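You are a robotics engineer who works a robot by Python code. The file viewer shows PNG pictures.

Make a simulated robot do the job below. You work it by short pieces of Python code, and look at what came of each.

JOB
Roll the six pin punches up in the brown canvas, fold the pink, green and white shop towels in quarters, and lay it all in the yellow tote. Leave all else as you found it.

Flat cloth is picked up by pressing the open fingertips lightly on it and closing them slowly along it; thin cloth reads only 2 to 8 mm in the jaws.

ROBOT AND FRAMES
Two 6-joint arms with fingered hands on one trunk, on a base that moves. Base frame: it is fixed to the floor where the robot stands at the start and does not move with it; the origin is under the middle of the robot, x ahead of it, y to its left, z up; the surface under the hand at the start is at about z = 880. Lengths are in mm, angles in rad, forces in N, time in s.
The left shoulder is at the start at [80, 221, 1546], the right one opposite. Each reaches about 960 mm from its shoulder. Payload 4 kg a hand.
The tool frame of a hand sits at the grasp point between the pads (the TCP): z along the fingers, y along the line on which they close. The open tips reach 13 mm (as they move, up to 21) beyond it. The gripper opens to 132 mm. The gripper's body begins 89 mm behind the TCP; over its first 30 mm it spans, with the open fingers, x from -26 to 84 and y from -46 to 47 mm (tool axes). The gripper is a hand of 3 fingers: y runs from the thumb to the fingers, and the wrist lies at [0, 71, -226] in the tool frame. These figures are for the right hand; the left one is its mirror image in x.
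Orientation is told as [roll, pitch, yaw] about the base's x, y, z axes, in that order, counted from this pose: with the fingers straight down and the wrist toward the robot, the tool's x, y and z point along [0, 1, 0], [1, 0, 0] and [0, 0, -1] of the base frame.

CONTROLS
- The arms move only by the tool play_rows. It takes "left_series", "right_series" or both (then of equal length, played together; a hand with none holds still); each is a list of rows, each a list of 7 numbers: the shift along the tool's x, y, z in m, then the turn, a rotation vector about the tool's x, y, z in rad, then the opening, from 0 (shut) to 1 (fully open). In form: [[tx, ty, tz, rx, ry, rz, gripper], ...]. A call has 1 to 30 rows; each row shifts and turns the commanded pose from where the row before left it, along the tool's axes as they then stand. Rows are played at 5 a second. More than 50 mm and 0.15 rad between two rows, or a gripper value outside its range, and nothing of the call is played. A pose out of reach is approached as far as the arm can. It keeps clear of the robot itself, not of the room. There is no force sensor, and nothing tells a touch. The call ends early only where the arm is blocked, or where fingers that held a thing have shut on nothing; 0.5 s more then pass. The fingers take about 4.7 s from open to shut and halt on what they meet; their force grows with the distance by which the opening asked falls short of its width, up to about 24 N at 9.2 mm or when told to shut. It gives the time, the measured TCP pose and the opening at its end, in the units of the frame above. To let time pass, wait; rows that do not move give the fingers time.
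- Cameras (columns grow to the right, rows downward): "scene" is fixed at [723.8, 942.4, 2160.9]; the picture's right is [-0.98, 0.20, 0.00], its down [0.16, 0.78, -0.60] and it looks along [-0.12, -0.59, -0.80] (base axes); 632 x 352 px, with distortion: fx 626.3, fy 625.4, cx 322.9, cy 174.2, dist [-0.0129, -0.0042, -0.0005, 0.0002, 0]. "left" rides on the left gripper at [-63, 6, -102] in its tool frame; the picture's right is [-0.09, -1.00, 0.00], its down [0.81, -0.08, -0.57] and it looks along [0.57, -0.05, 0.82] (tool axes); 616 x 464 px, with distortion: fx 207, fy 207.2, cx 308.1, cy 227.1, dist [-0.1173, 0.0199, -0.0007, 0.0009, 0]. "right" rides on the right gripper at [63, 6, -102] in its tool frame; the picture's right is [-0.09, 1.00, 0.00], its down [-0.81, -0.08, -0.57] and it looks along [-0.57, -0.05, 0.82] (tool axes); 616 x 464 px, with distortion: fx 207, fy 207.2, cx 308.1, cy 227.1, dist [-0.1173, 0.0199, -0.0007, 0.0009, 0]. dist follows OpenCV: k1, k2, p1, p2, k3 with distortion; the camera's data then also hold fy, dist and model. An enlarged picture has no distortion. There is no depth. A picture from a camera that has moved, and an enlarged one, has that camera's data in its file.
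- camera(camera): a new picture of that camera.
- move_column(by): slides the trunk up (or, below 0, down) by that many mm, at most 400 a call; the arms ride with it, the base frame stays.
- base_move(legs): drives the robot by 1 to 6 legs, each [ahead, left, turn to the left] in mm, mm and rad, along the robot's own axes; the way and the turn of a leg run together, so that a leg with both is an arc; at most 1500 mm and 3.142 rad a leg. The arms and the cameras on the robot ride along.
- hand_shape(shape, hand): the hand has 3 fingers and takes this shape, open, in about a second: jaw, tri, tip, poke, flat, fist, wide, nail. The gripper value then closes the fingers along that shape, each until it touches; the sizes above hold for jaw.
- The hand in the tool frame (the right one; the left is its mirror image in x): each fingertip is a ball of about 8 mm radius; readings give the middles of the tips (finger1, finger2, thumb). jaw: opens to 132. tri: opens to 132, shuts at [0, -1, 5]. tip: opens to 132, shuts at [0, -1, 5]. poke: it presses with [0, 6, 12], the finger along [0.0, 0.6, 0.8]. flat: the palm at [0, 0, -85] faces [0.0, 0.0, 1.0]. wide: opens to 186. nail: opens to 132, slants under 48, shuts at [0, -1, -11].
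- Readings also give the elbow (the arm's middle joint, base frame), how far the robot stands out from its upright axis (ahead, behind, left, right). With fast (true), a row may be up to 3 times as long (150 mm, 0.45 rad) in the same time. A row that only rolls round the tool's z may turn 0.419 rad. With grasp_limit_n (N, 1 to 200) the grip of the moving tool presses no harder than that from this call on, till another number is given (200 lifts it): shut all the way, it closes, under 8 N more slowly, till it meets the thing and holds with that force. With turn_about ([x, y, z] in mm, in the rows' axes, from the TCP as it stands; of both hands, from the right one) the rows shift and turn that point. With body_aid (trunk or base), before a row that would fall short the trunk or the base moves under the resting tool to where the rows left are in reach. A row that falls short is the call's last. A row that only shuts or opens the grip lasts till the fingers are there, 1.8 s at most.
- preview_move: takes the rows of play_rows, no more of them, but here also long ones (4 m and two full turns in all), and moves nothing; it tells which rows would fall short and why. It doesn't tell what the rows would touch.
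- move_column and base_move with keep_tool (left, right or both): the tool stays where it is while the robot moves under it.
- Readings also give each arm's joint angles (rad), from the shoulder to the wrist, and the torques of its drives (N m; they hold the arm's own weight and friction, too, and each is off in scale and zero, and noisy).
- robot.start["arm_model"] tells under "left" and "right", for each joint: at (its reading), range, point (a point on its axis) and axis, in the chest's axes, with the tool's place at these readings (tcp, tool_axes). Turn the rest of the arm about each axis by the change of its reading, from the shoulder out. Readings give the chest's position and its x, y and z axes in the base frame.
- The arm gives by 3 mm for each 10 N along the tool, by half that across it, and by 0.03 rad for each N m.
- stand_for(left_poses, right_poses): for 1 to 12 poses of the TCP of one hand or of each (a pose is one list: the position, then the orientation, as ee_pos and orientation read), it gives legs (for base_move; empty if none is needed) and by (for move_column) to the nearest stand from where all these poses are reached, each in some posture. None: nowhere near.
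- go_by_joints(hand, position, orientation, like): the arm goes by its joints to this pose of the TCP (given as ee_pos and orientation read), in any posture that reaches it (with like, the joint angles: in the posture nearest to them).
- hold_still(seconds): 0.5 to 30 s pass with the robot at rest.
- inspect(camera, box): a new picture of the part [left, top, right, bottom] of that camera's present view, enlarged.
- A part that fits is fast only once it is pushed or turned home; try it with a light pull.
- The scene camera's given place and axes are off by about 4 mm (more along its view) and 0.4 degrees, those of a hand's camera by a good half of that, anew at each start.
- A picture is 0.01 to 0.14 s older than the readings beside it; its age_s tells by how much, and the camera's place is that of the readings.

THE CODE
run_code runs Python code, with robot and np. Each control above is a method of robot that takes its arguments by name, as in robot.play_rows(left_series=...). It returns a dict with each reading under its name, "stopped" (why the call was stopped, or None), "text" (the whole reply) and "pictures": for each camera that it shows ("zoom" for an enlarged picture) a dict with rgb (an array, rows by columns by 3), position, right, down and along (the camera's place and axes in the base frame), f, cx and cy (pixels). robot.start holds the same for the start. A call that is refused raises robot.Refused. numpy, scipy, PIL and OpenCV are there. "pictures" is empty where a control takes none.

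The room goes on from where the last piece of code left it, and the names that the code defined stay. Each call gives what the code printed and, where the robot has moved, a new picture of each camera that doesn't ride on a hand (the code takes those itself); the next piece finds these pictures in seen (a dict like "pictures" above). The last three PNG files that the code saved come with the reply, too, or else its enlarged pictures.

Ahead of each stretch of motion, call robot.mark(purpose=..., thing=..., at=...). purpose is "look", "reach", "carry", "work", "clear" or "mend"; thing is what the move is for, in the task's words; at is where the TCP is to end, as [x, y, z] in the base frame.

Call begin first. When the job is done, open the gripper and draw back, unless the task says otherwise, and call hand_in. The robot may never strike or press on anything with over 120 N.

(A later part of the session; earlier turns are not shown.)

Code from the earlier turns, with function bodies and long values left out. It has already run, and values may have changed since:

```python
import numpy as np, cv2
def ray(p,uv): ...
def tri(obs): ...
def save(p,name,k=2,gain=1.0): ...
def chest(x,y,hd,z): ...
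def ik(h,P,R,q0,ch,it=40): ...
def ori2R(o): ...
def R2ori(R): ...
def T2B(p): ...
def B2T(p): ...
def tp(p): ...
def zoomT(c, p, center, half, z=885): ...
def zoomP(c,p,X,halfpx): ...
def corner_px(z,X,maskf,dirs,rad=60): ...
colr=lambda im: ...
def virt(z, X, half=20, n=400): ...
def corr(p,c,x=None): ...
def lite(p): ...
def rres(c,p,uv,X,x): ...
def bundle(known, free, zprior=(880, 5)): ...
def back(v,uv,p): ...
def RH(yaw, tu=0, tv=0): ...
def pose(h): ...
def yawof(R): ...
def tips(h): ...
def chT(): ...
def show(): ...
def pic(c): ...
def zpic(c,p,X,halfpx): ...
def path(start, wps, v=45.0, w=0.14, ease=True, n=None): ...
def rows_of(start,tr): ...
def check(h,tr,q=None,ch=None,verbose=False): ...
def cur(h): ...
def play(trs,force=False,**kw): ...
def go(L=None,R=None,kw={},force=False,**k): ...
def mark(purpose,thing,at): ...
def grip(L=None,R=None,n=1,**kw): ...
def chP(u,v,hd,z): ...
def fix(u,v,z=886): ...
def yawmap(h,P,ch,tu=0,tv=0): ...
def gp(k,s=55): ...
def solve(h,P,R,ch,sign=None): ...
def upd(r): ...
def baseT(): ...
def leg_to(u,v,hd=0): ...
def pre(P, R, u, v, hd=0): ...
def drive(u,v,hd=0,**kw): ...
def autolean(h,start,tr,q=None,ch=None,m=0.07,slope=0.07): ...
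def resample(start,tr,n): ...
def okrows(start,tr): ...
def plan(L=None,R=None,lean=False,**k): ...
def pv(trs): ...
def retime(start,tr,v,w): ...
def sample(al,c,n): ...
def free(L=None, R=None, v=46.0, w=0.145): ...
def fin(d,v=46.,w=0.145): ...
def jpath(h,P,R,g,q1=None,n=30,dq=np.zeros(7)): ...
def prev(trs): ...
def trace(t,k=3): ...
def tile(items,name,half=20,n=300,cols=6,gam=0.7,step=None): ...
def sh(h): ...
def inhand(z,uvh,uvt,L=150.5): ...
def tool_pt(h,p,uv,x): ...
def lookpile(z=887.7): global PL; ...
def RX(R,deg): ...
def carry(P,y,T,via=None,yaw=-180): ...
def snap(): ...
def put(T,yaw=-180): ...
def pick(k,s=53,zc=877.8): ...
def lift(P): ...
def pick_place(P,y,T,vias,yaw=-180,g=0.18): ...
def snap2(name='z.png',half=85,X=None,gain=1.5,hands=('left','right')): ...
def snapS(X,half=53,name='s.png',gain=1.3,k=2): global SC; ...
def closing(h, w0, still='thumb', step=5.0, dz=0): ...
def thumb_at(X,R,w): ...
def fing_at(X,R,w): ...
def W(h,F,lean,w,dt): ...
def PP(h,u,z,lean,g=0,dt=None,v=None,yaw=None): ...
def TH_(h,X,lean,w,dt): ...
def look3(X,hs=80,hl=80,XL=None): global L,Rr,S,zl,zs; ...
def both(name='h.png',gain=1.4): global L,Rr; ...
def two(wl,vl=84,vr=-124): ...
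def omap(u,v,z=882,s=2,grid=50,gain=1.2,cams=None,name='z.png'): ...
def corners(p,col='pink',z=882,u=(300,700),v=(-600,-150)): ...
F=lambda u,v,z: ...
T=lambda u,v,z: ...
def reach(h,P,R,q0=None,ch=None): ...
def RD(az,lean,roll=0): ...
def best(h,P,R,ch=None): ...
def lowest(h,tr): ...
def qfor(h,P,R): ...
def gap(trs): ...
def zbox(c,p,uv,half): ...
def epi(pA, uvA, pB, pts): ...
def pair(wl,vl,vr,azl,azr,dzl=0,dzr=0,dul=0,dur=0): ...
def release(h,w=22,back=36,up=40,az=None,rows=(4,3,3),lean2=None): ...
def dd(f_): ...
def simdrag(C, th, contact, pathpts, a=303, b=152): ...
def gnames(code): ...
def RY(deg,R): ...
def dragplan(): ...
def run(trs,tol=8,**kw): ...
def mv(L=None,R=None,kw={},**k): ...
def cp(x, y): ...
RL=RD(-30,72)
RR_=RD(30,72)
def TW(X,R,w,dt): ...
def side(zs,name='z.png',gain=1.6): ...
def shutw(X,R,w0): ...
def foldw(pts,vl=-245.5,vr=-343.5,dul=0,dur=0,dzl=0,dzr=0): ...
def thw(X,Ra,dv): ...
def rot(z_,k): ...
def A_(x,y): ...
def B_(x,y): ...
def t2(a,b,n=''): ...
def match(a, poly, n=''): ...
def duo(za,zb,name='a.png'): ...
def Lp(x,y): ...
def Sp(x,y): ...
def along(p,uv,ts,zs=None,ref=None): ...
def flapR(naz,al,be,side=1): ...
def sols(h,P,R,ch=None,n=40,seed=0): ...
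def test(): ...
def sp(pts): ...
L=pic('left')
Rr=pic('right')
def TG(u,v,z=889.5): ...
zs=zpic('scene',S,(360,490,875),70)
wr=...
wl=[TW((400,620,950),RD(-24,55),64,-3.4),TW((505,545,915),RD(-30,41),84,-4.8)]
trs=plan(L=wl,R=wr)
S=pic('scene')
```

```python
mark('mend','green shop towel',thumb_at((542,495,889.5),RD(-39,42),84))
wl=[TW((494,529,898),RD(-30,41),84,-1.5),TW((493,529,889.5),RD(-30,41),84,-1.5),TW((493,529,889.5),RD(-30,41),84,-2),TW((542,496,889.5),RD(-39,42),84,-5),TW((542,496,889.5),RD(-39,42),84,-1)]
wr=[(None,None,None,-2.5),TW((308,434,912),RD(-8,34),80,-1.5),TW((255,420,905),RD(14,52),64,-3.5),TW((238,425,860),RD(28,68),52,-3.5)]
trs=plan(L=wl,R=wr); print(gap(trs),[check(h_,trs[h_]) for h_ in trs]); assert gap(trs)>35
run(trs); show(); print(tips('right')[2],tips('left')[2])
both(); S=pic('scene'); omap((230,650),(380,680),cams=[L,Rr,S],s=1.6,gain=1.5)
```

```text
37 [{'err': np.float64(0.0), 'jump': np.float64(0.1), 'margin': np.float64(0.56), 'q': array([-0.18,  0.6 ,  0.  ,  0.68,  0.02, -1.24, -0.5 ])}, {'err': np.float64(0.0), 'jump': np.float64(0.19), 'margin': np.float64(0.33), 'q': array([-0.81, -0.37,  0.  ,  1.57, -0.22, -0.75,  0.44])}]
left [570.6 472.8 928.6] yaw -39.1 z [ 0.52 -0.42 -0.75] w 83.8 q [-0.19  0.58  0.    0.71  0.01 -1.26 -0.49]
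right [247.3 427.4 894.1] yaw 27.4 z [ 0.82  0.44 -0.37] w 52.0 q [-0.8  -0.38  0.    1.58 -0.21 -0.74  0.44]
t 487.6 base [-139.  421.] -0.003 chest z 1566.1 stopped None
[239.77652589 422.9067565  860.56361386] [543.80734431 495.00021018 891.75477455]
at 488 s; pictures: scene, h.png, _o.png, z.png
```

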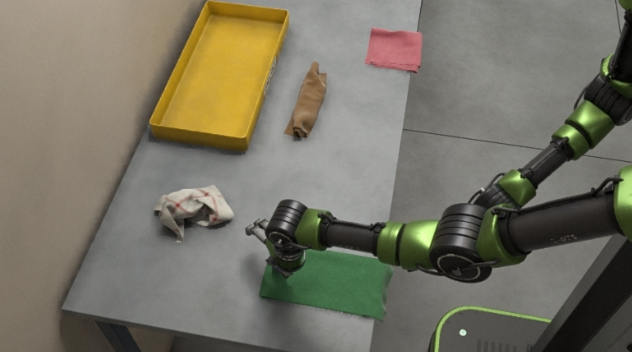

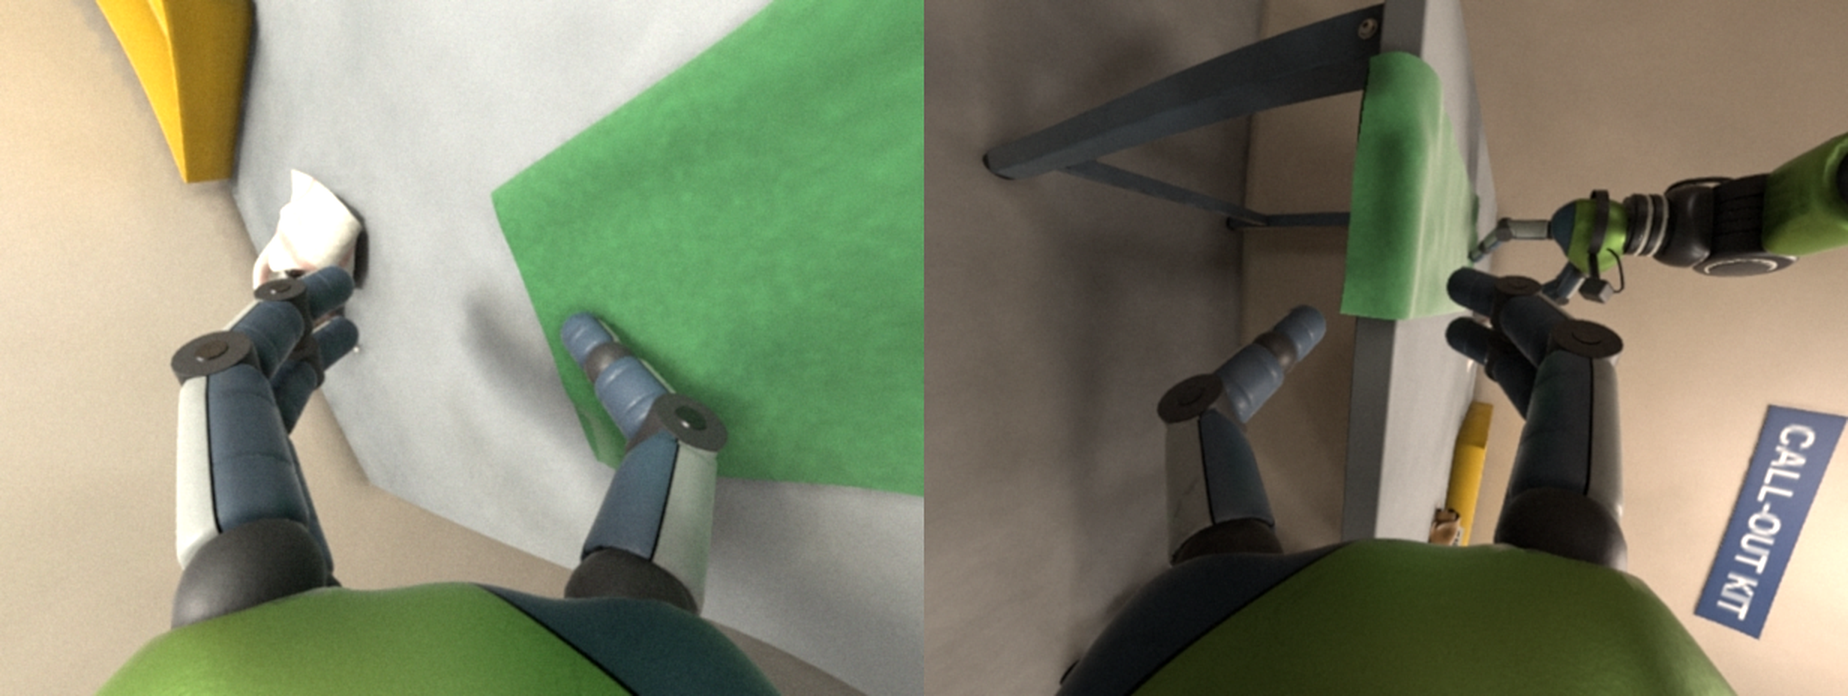

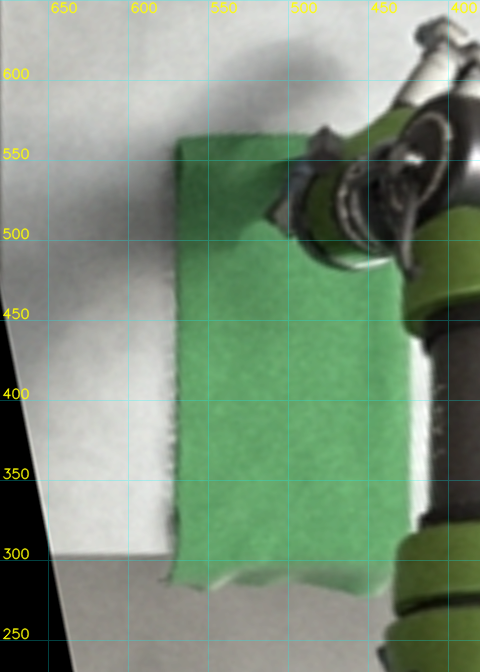

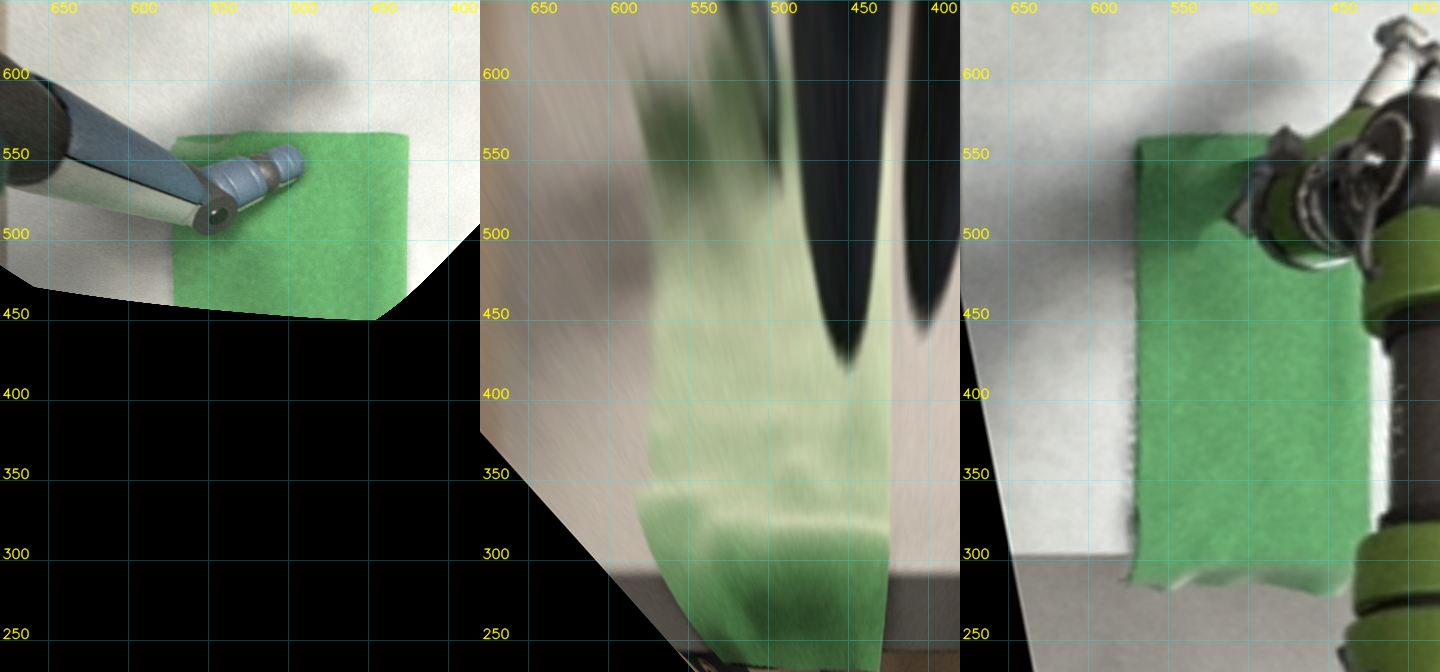

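```python
mark('reach','green shop towel',thumb_at((244,572,842),RL,48))
wl=[TW((536,500,915),RD(-38,43),80,-1.5),TW((400,570,935),RD(-34,56),64,-3.8),TW((262,590,908),RD(-30,68),52,-3.4),TW((244,574,842),RL,48,-2.3)]
wr=[(None,None,None,-8),TW((244,421,842),RR_,48,-3)]
trs=plan(L=wl,R=wr); print(gap(trs),[check(h_,trs[h_]) for h_ in trs]); assert gap(trs)>35
run(trs); show(); both('h.png',1.7)
```

```text
84 [{'err': np.float64(0.0), 'jump': np.float64(0.2), 'margin': np.float64(0.6), 'q': array([ 0.22, -0.47,  0.  ,  1.51,  0.58, -0.7 , -1.12])}, {'err': np.float64(0.0), 'jump': np.float64(0.06), 'margin': np.float64(0.78), 'q': array([-0.76, -0.35,  0.  ,  1.45, -0.23, -0.56,  0.39])}]
left [250.3 569.5 874.3] yaw -30.3 z [ 0.82 -0.47 -0.31] w 49.3 q [ 0.19 -0.47  0.    1.52  0.57 -0.69 -1.09]
right [249.5 422.9 875. ] yaw 30.1 z [ 0.82  0.48 -0.3 ] w 48.2 q [-0.75 -0.36  0.    1.46 -0.23 -0.55  0.39]
t 491.4 base [-139.  421.] -0.003 chest z 1566.1 stopped None
at 491 s; pictures: scene, h.png
```

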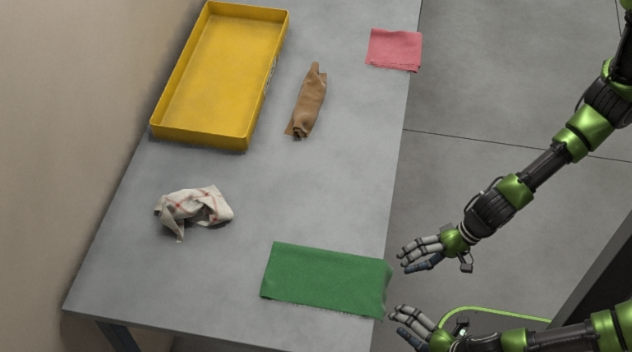

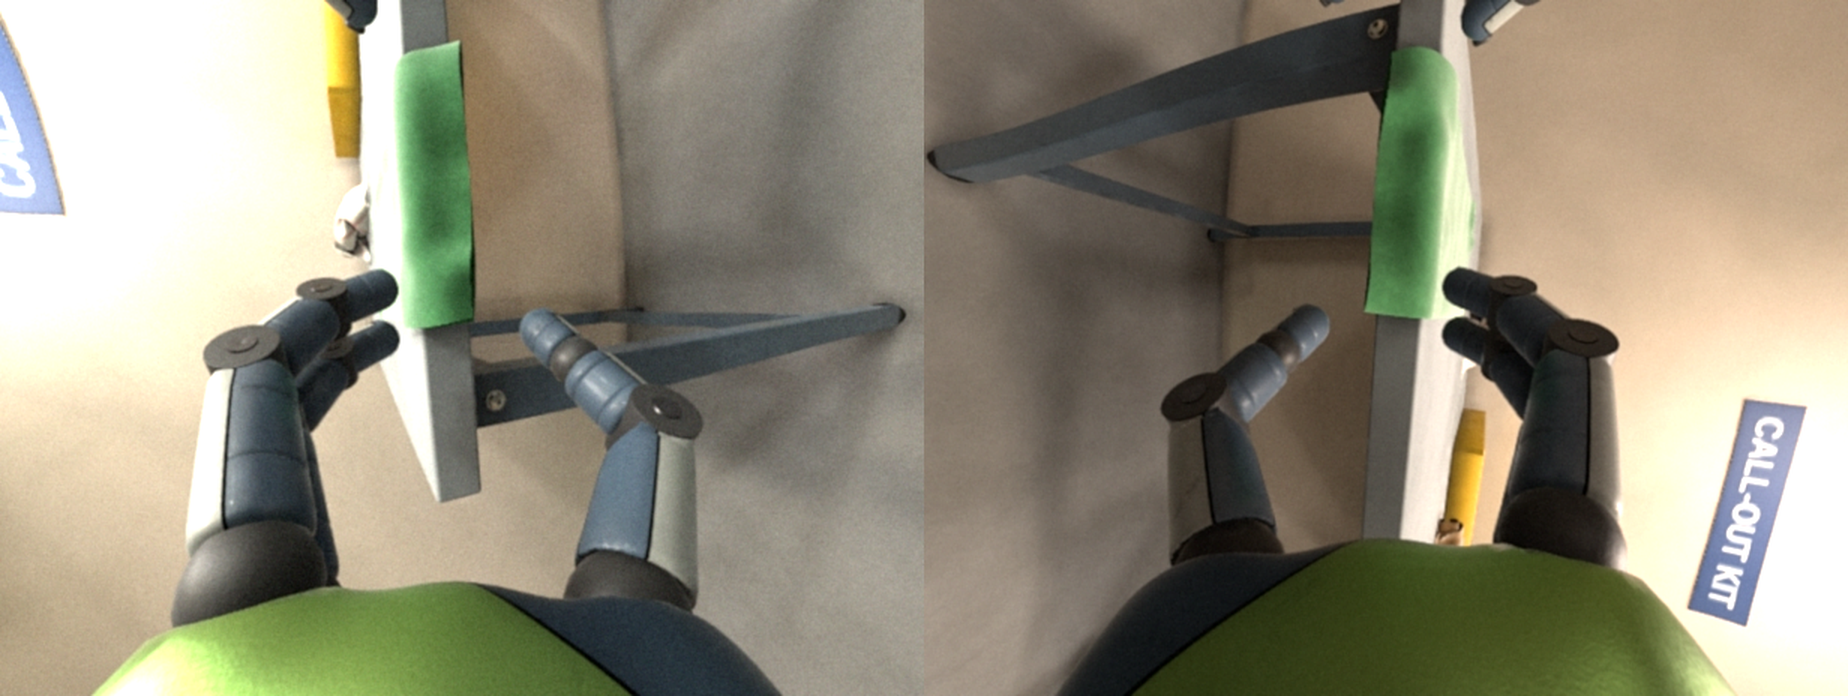

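```python
print(tri([cp(472,319),cp(1393,51)])); print(tri([cp(459,41),cp(1366,311)]))
hemR=[((x-924)/1.5,y/1.5) for x,y in ((1393,51),(1384,105),(1376,170),(1372,240),(1366,311))]
S=pic('scene'); zs=zpic('scene',S,(295,500,865),55); save(zs,'s.png',k=2,gain=2.0)
za=zbox('left',L,(440/1.5,280/1.5),50); zb=zbox('right',Rr,((1400-924)/1.5,280/1.5),50); side([za,zb],gain=2.0)
for x,y in ((426,335),(432,420),(1413,330),(1410,450),(470,335),(1376,330)):
    c_,uv=cp(x,y); o_=np.array(c_['position']); d_=ray(c_,uv)[0]; print((x,y),(o_+d_*(304-o_[0])/d_[0]).round(1))
```

```text
(array([287.32241297, 569.51984023, 854.73805394]), [np.float64(0.6041931218477243), np.float64(0.6041931218479741)])
(array([284.52491282, 425.80968714, 851.26557797]), [np.float64(0.7841364043205025), np.float64(0.7841364043203536)])
(426, 335) [304.  576.8 875.6]
(432, 420) [304.  625.6 876.9]
(1413, 330) [304.  416.5 874.4]
(1410, 450) [304.  343.1 879. ]
(470, 335) [304.  579.5 850. ]
(1376, 330) [304.  414.4 851.7]
at 491 s; pictures: s.png, z.png
```

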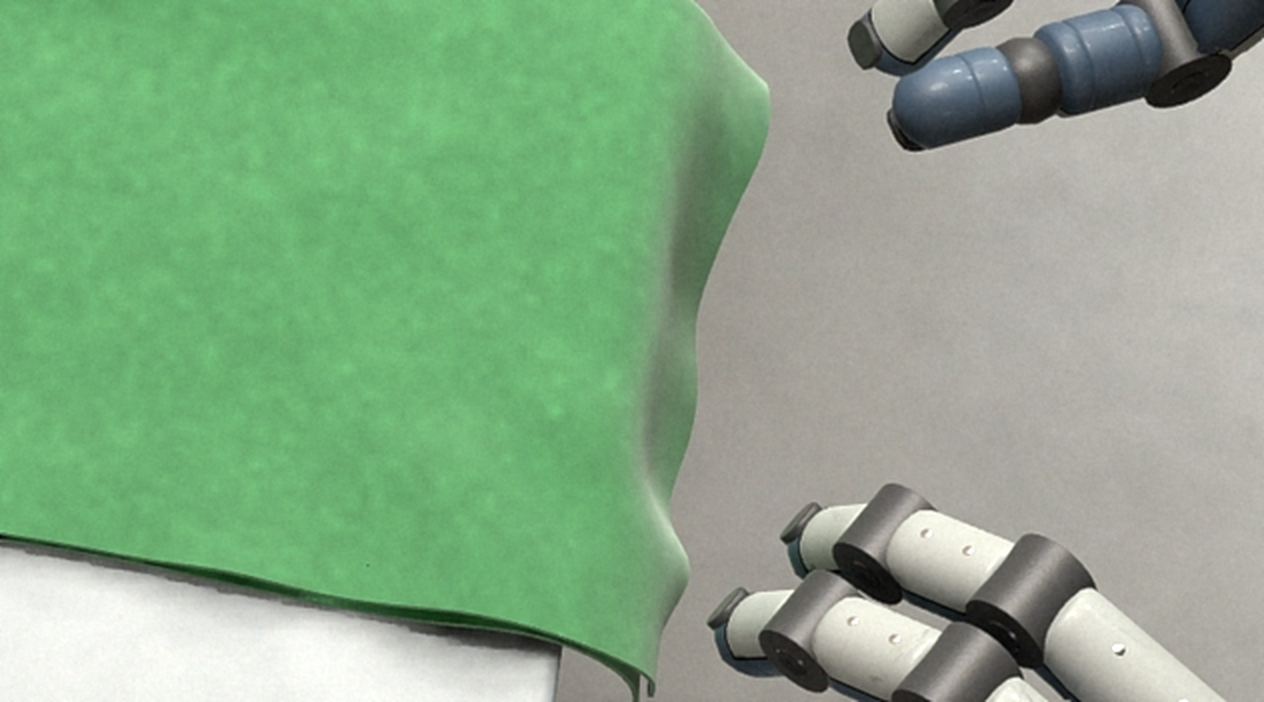

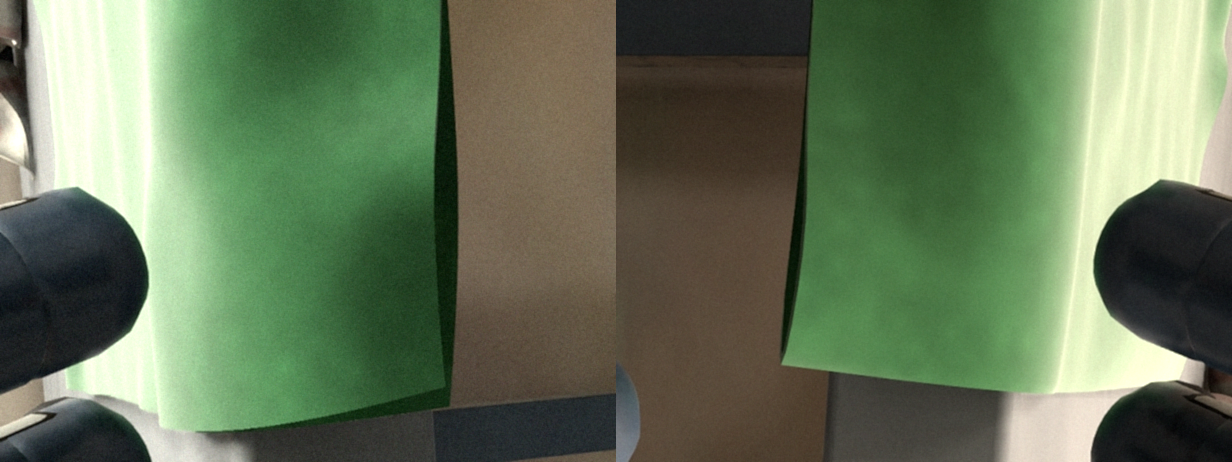

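```python
mark('reach','green shop towel',(291,446,886))
def scoop(v,s,u0=0):
    return [TW((280,v+s*7,836),RD(-s*30,82),56,-2),TW((300,v,836),RD(-s*30,86),56,-2),TW((293,v,846),RD(-s*30,86),52,-1.5),TW((288,v,861),RD(-s*30,80),42,-1.5),TW((290,v,873),RD(-s*30,72),30,-2)]
trs=plan(L=scoop(551,1),R=scoop(447,-1)); print(gap(trs)); assert gap(trs)>35
run(trs); show(); print(tips('left').round(),tips('right').round())
both('h.png',1.7)
za=zbox('left',L,(308,205),65); zb=zbox('right',Rr,(308,205),65); side([za,zb],gain=2.2)
```

```text
38
left [295.1 548.  896.7] yaw -30.0 z [ 0.82 -0.48 -0.31] w 29.6 q [ 0.04 -0.41  0.    1.56  0.44 -0.71 -0.83]
right [293.9 447.3 897.2] yaw 30.4 z [ 0.82  0.48 -0.3 ] w 29.9 q [-0.7  -0.28  0.    1.47 -0.15 -0.64  0.26]
t 493.7 base [-139.  421.] -0.003 chest z 1566.1 stopped None
[[299. 532. 917.]
 [311. 553. 917.]
 [292. 549. 873.]] [[298. 463. 918.]
 [309. 443. 917.]
 [291. 446. 874.]]
at 494 s; pictures: scene, h.png, z.png
```

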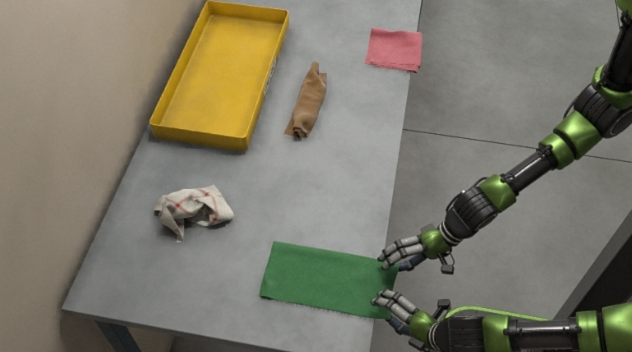

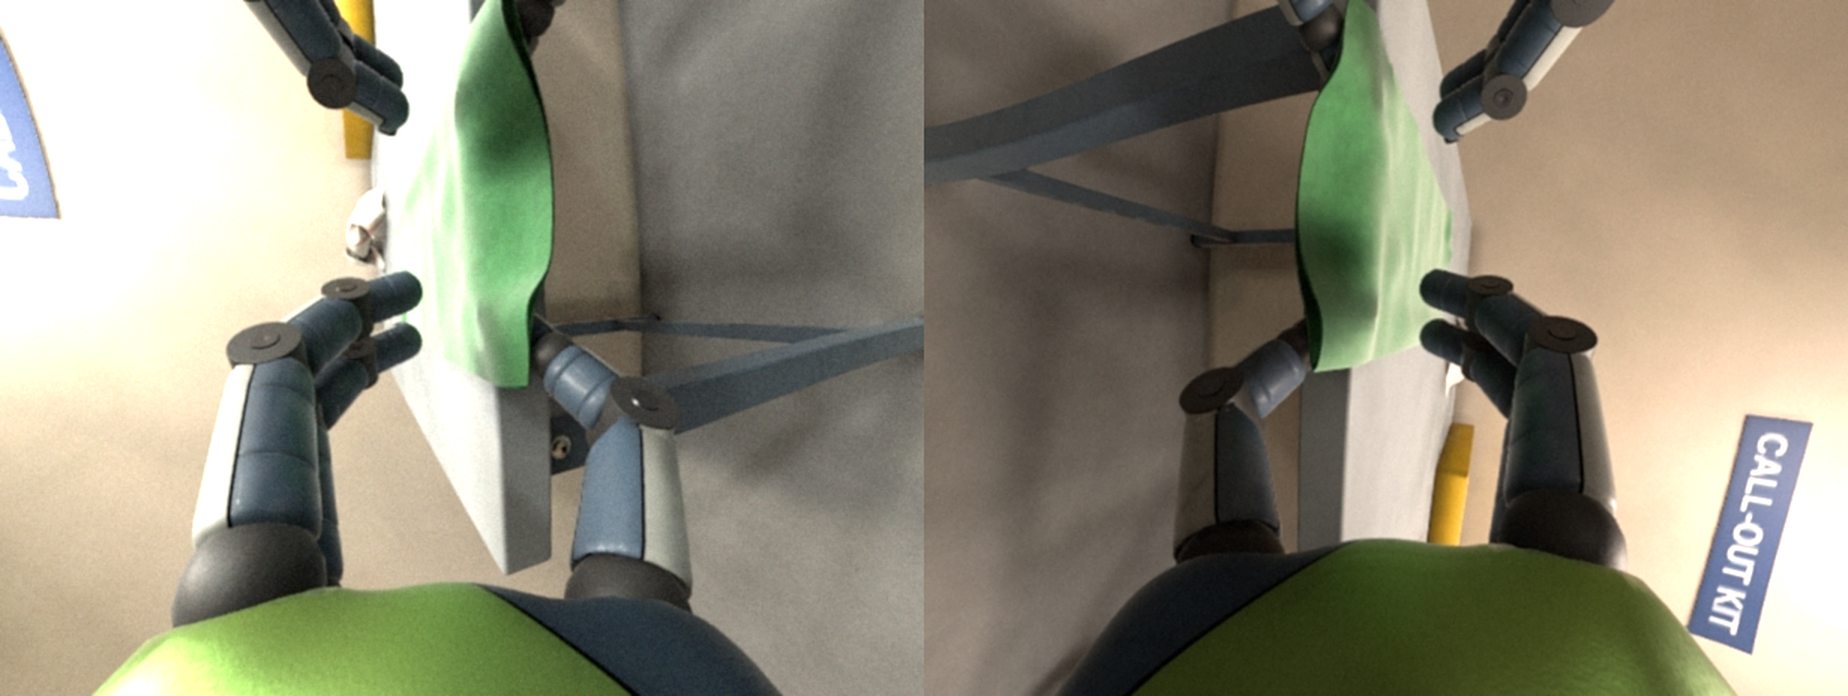

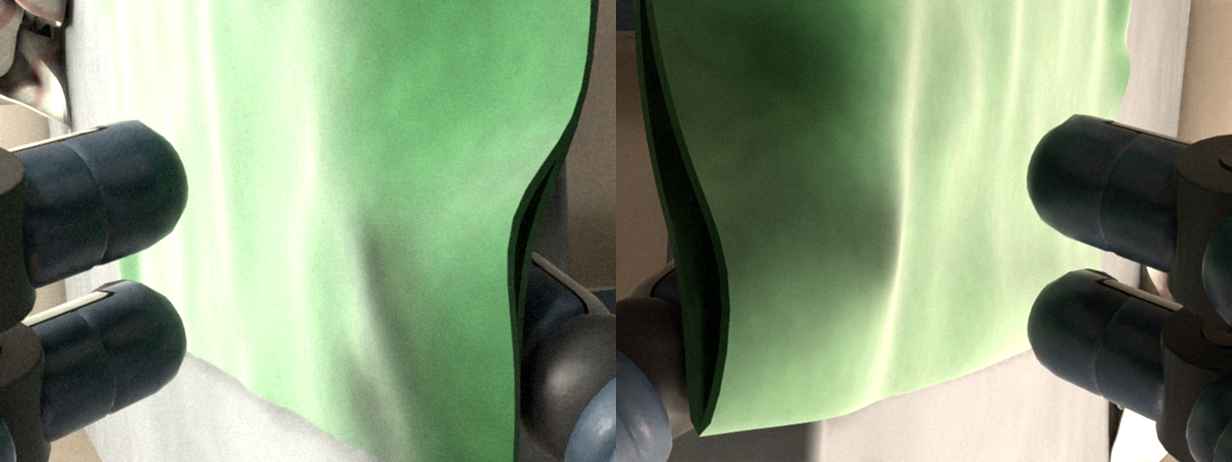

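```python
mark('work','green shop towel',(389,447,912))
mv(L=shutw((289,551,877),RL,30),R=shutw((289,447,877),RR_,30))
show()
vl,vr=cur('left')[0][1],cur('right')[0][1]; print(vl,vr)
d_=foldw([(278,905,4,0,-2),(250,960,16,0,-3),(224,1012,26,0,-3),(262,1018,28,0,-2),(301,1004,32,0,-2),(335,980,40,0,-2),(360,951,48,0,-2)],vl=vl,vr=vr)
trs=plan(**d_); print([check(h_,trs[h_]) for h_ in trs])
run(trs); show()
both(); S=pic('scene'); omap((200,520),(340,660),cams=[L,Rr,S],s=1.8,gain=1.5)
snapS((350,520,910),half=70,gain=1.8)
```

```text
left [290.1 549.6 888.8] yaw -30.0 z [ 0.82 -0.48 -0.31] w 0.0 q [ 0.04 -0.41  0.    1.53  0.47 -0.69 -0.86]
right [289.4 446.1 889.2] yaw 30.4 z [ 0.82  0.48 -0.3 ] w 0.0 q [-0.71 -0.28  0.    1.44 -0.17 -0.61  0.29]
t 495.9 base [-139.  421.] -0.003 chest z 1566.1 stopped None
551.3439777643139 446.6560222356861
[{'err': np.float64(0.0), 'jump': np.float64(0.14), 'margin': np.float64(0.08), 'q': array([ 0.03,  0.07,  0.  ,  1.52,  0.28, -1.93, -0.38])}, {'err': np.float64(0.0), 'jump': np.float64(0.14), 'margin': np.float64(0.22), 'q': array([-0.36,  0.16,  0.  ,  1.42,  0.38, -1.79, -0.  ])}]
left [361.4 549.4 950.7] yaw -10.0 z [ 0.32 -0.47 -0.82] w 0.0 q [ 0.02  0.06  0.    1.55  0.28 -1.93 -0.37]
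right [360.6 446.4 951.1] yaw 9.9 z [ 0.32  0.48 -0.82] w 0.0 q [-0.36  0.14  0.    1.45  0.38 -1.79 -0.  ]
t 499.9 base [-139.  421.] -0.003 chest z 1566.1 stopped None
at 500 s; pictures: scene, _o.png, z.png, s.png
```

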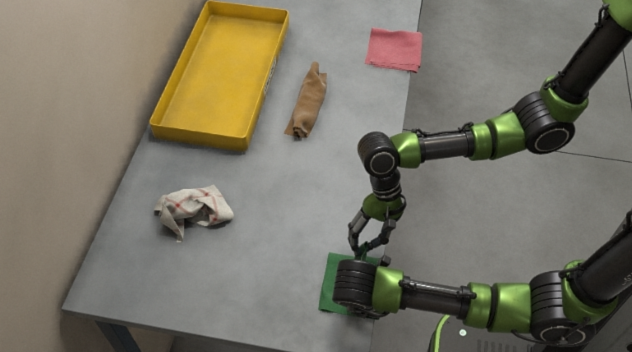

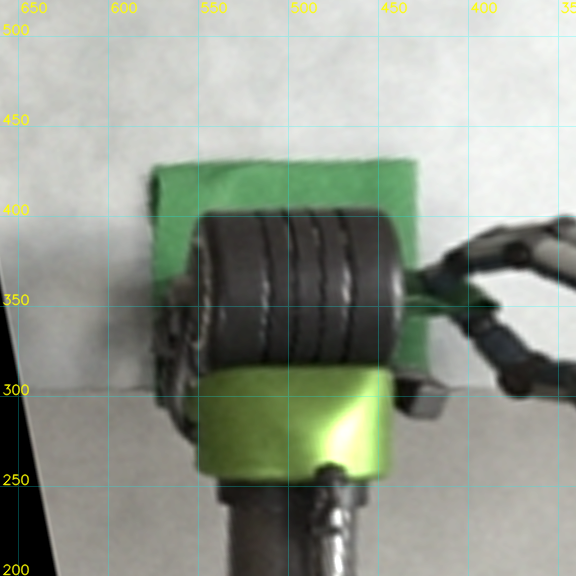

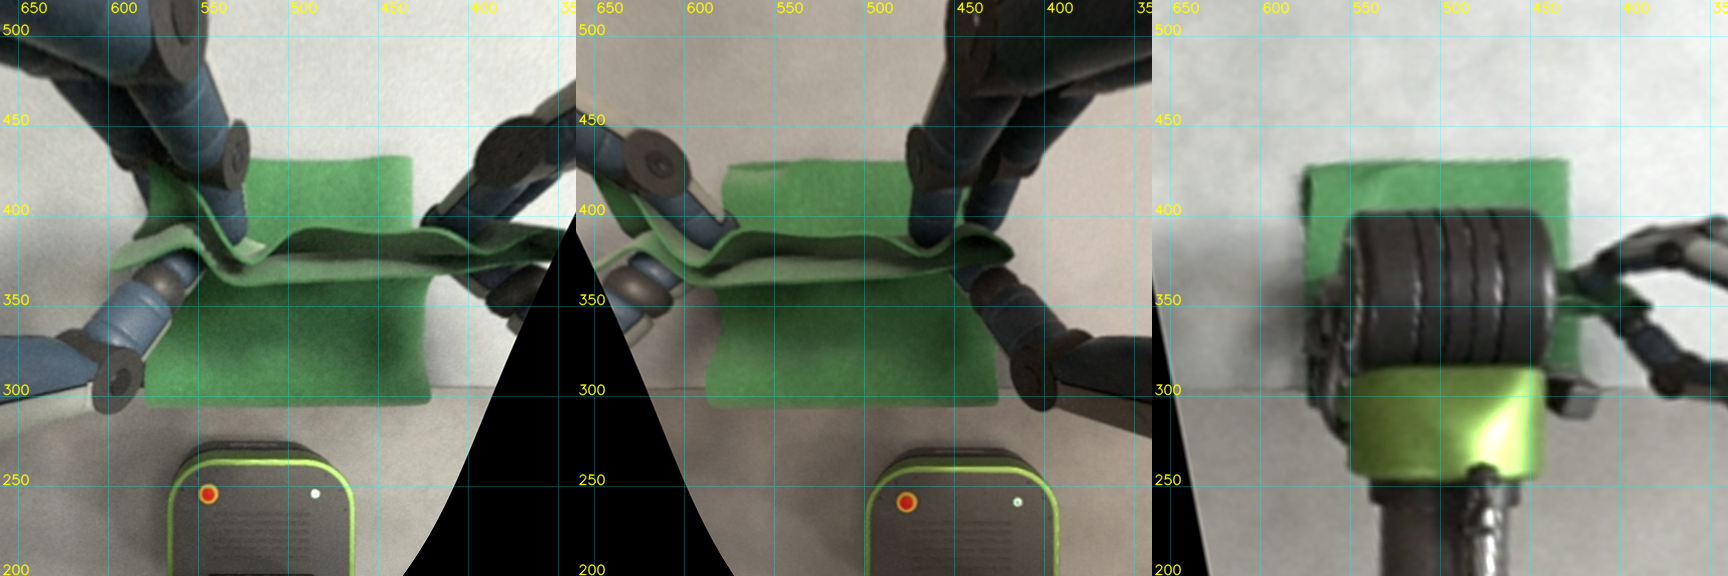

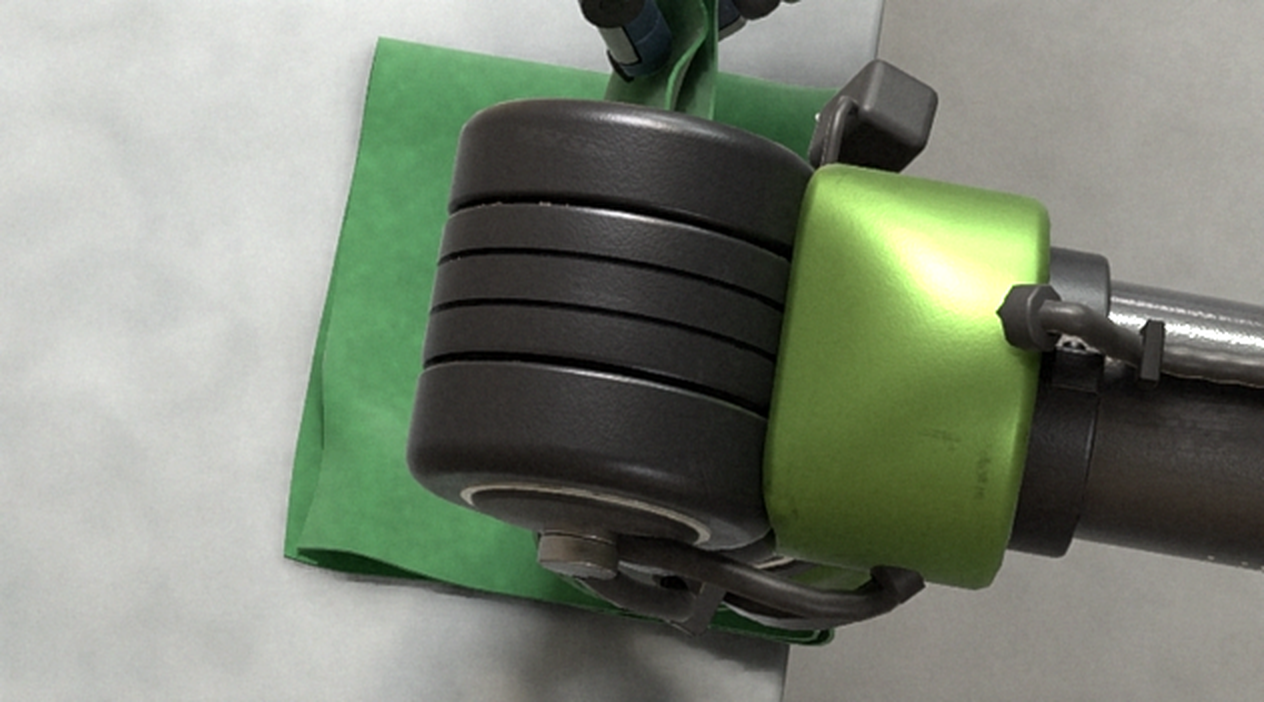

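```python
vl2,vr2=vl+4,vr+3
d_=foldw([(381,929,55,0,-2),(395,910,62,0,-2)],vl=vl2,vr=vr2)
for k_,Ra in (('L',RL),('R',RR_)):
    P_,R_,_,_=d_[k_][-1]; X_=np.array(P_)+R_@[0,-8.7,4.2]
    d_[k_]+=[TW(X_+[4,0,1],RY(56,Ra),26,-4),TW(X_+[13,0,3],RY(46,Ra),46,-3)]
trs=plan(**d_); print([check(h_,trs[h_]) for h_ in trs])
run(trs); show(); print(tips('left').round(),tips('right').round())
both(); S=pic('scene'); omap((200,520),(340,660),cams=[L,Rr,S],s=1.8,gain=1.5)
```

```text
[{'err': np.float64(0.0), 'jump': np.float64(0.14), 'margin': np.float64(0.05), 'q': array([ 0.03,  0.25,  0.  ,  1.23,  0.27, -1.78, -0.42])}, {'err': np.float64(0.0), 'jump': np.float64(0.15), 'margin': np.float64(0.21), 'q': array([-0.34,  0.33,  0.  ,  1.1 ,  0.35, -1.63, -0.09])}]
left [427.  550.9 925.6] yaw -9.8 z [ 0.35 -0.48 -0.81] w 45.1 q [ 0.02  0.23  0.    1.25  0.27 -1.78 -0.41]
right [427.4 451.8 925.7] yaw 9.9 z [ 0.35  0.47 -0.81] w 45.4 q [-0.33  0.32  0.    1.12  0.35 -1.64 -0.09]
t 503.6 base [-139.  421.] -0.003 chest z 1566.1 stopped None
[[452. 534. 941.]
 [460. 555. 932.]
 [401. 554. 907.]] [[452. 469. 939.]
 [460. 448. 932.]
 [401. 449. 908.]]
at 504 s; pictures: scene, h.png, _o.png, z.png
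```

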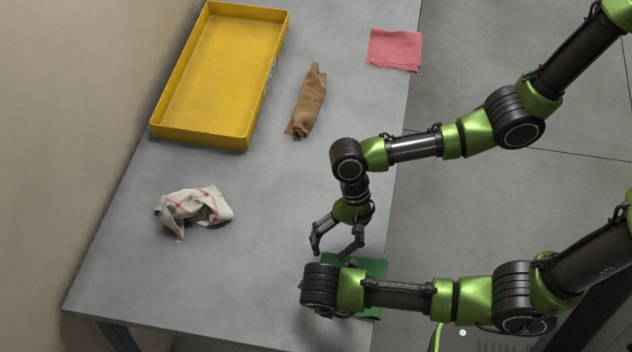

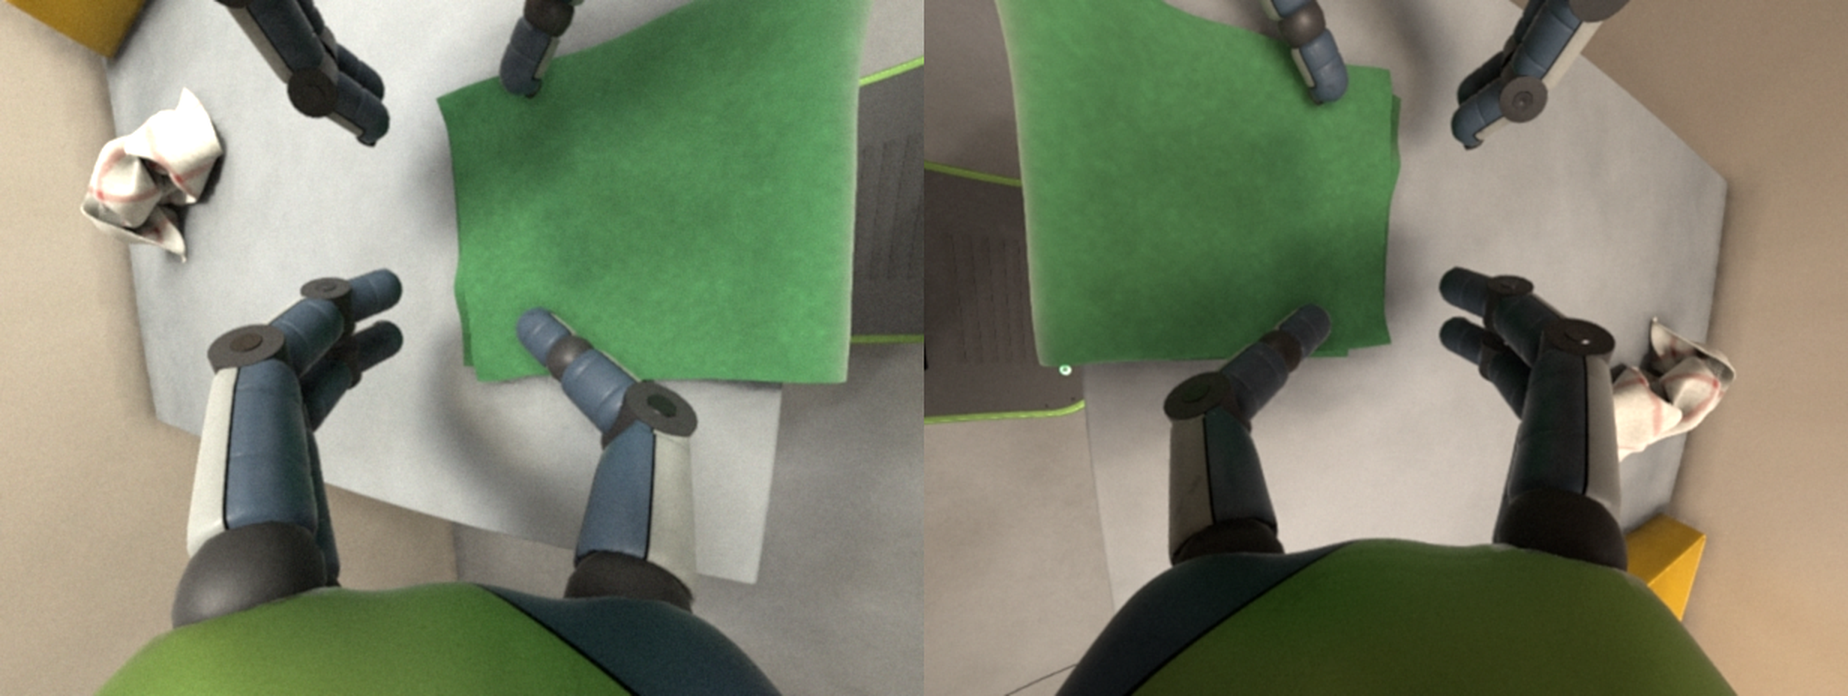

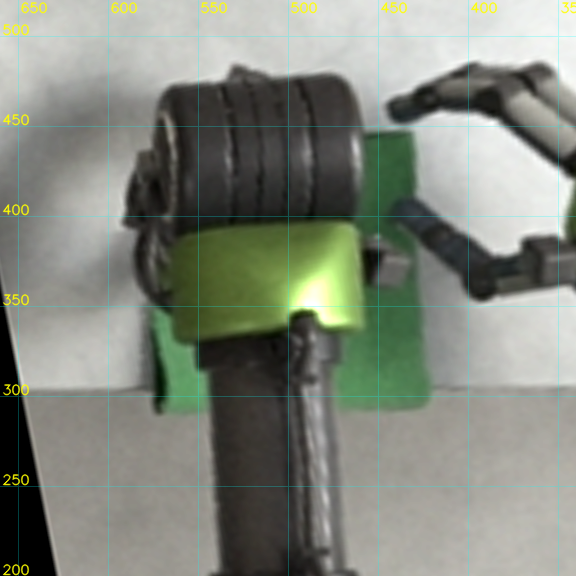

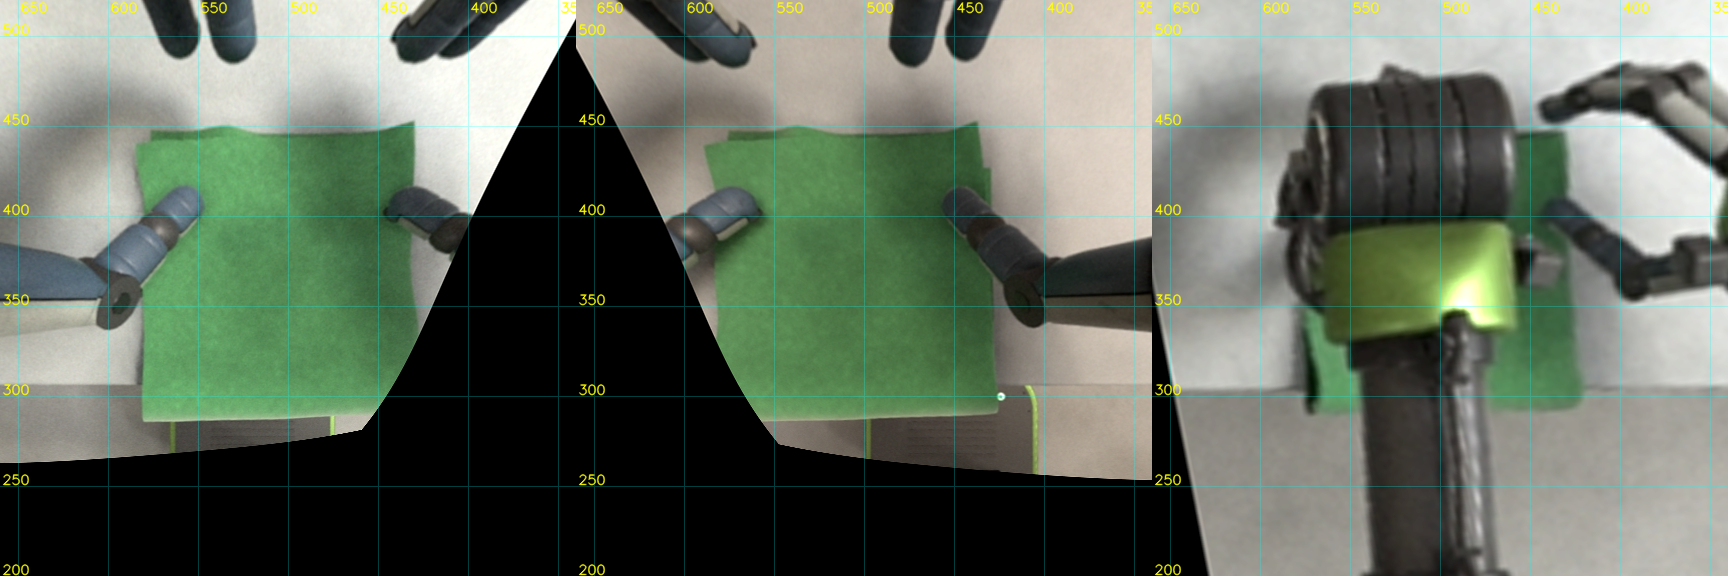

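```python
mark('work','green shop towel',thumb_at((329,509,893.5),RY(40,RR_),50))
def sl(v,Ra,dv):
    return [TW((372,v,910),RY(42,Ra),50,-1.5),TW((352,v,901),RY(40,Ra),50,-1.3),TW((350,v,893.5),RY(40,Ra),50,-1.2),TW((350,v,893.5),RY(40,Ra),50,-.5),TW((346,v+40,893.5),RY(40,Ra),50,-2.3),TW((329,v+60,893.5),RY(40,Ra),50,-2.2),TW((329,v+60,893.5),RY(40,Ra),50,-.5),TW((332,v+60,920),RY(36,Ra),50,-1.5),TW((345,v+60+dv,965),RY(26,Ra),50,-2)]
trs=plan(L=sl(555,RL,15),R=sl(451,RR_,-25)); print(gap(trs)); assert gap(trs)>35
run(trs); show()
both(); S=pic('scene'); omap((200,520),(400,700),cams=[L,Rr,S],s=1.8,gain=1.5)
snapS((780,390,890),half=70,gain=1.1)
```

```text
35
Traceback (most recent call last):
  File "code209", line 4, in <module>
    trs=plan(L=sl(555,RL,15),R=sl(451,RR_,-25)); print(gap(trs)); assert gap(trs)>35
                                                                         ^^^^^^^^^^^
AssertionError
at 504 s; pictures: none, as the robot has not moved
```

```python
run(trs); show()
both(); S=pic('scene'); omap((200,520),(400,700),cams=[L,Rr,S],s=1.8,gain=1.5)
snapS((780,390,890),half=75,gain=1.1)
```

```text
left [365.4 625.1 992.2] yaw -13.2 z [ 0.61 -0.47 -0.64] w 49.8 q [ 0.25 -0.12  0.    1.8   0.27 -1.7  -0.67]
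right [365.8 487.3 992.8] yaw 13.4 z [ 0.6   0.48 -0.64] w 49.1 q [-0.53  0.    0.    1.68  0.21 -1.5   0.07]
t 506.8 base [-139.  421.] -0.003 chest z 1566.1 stopped None
at 507 s; pictures: scene, _o.png, z.png, s.png
```

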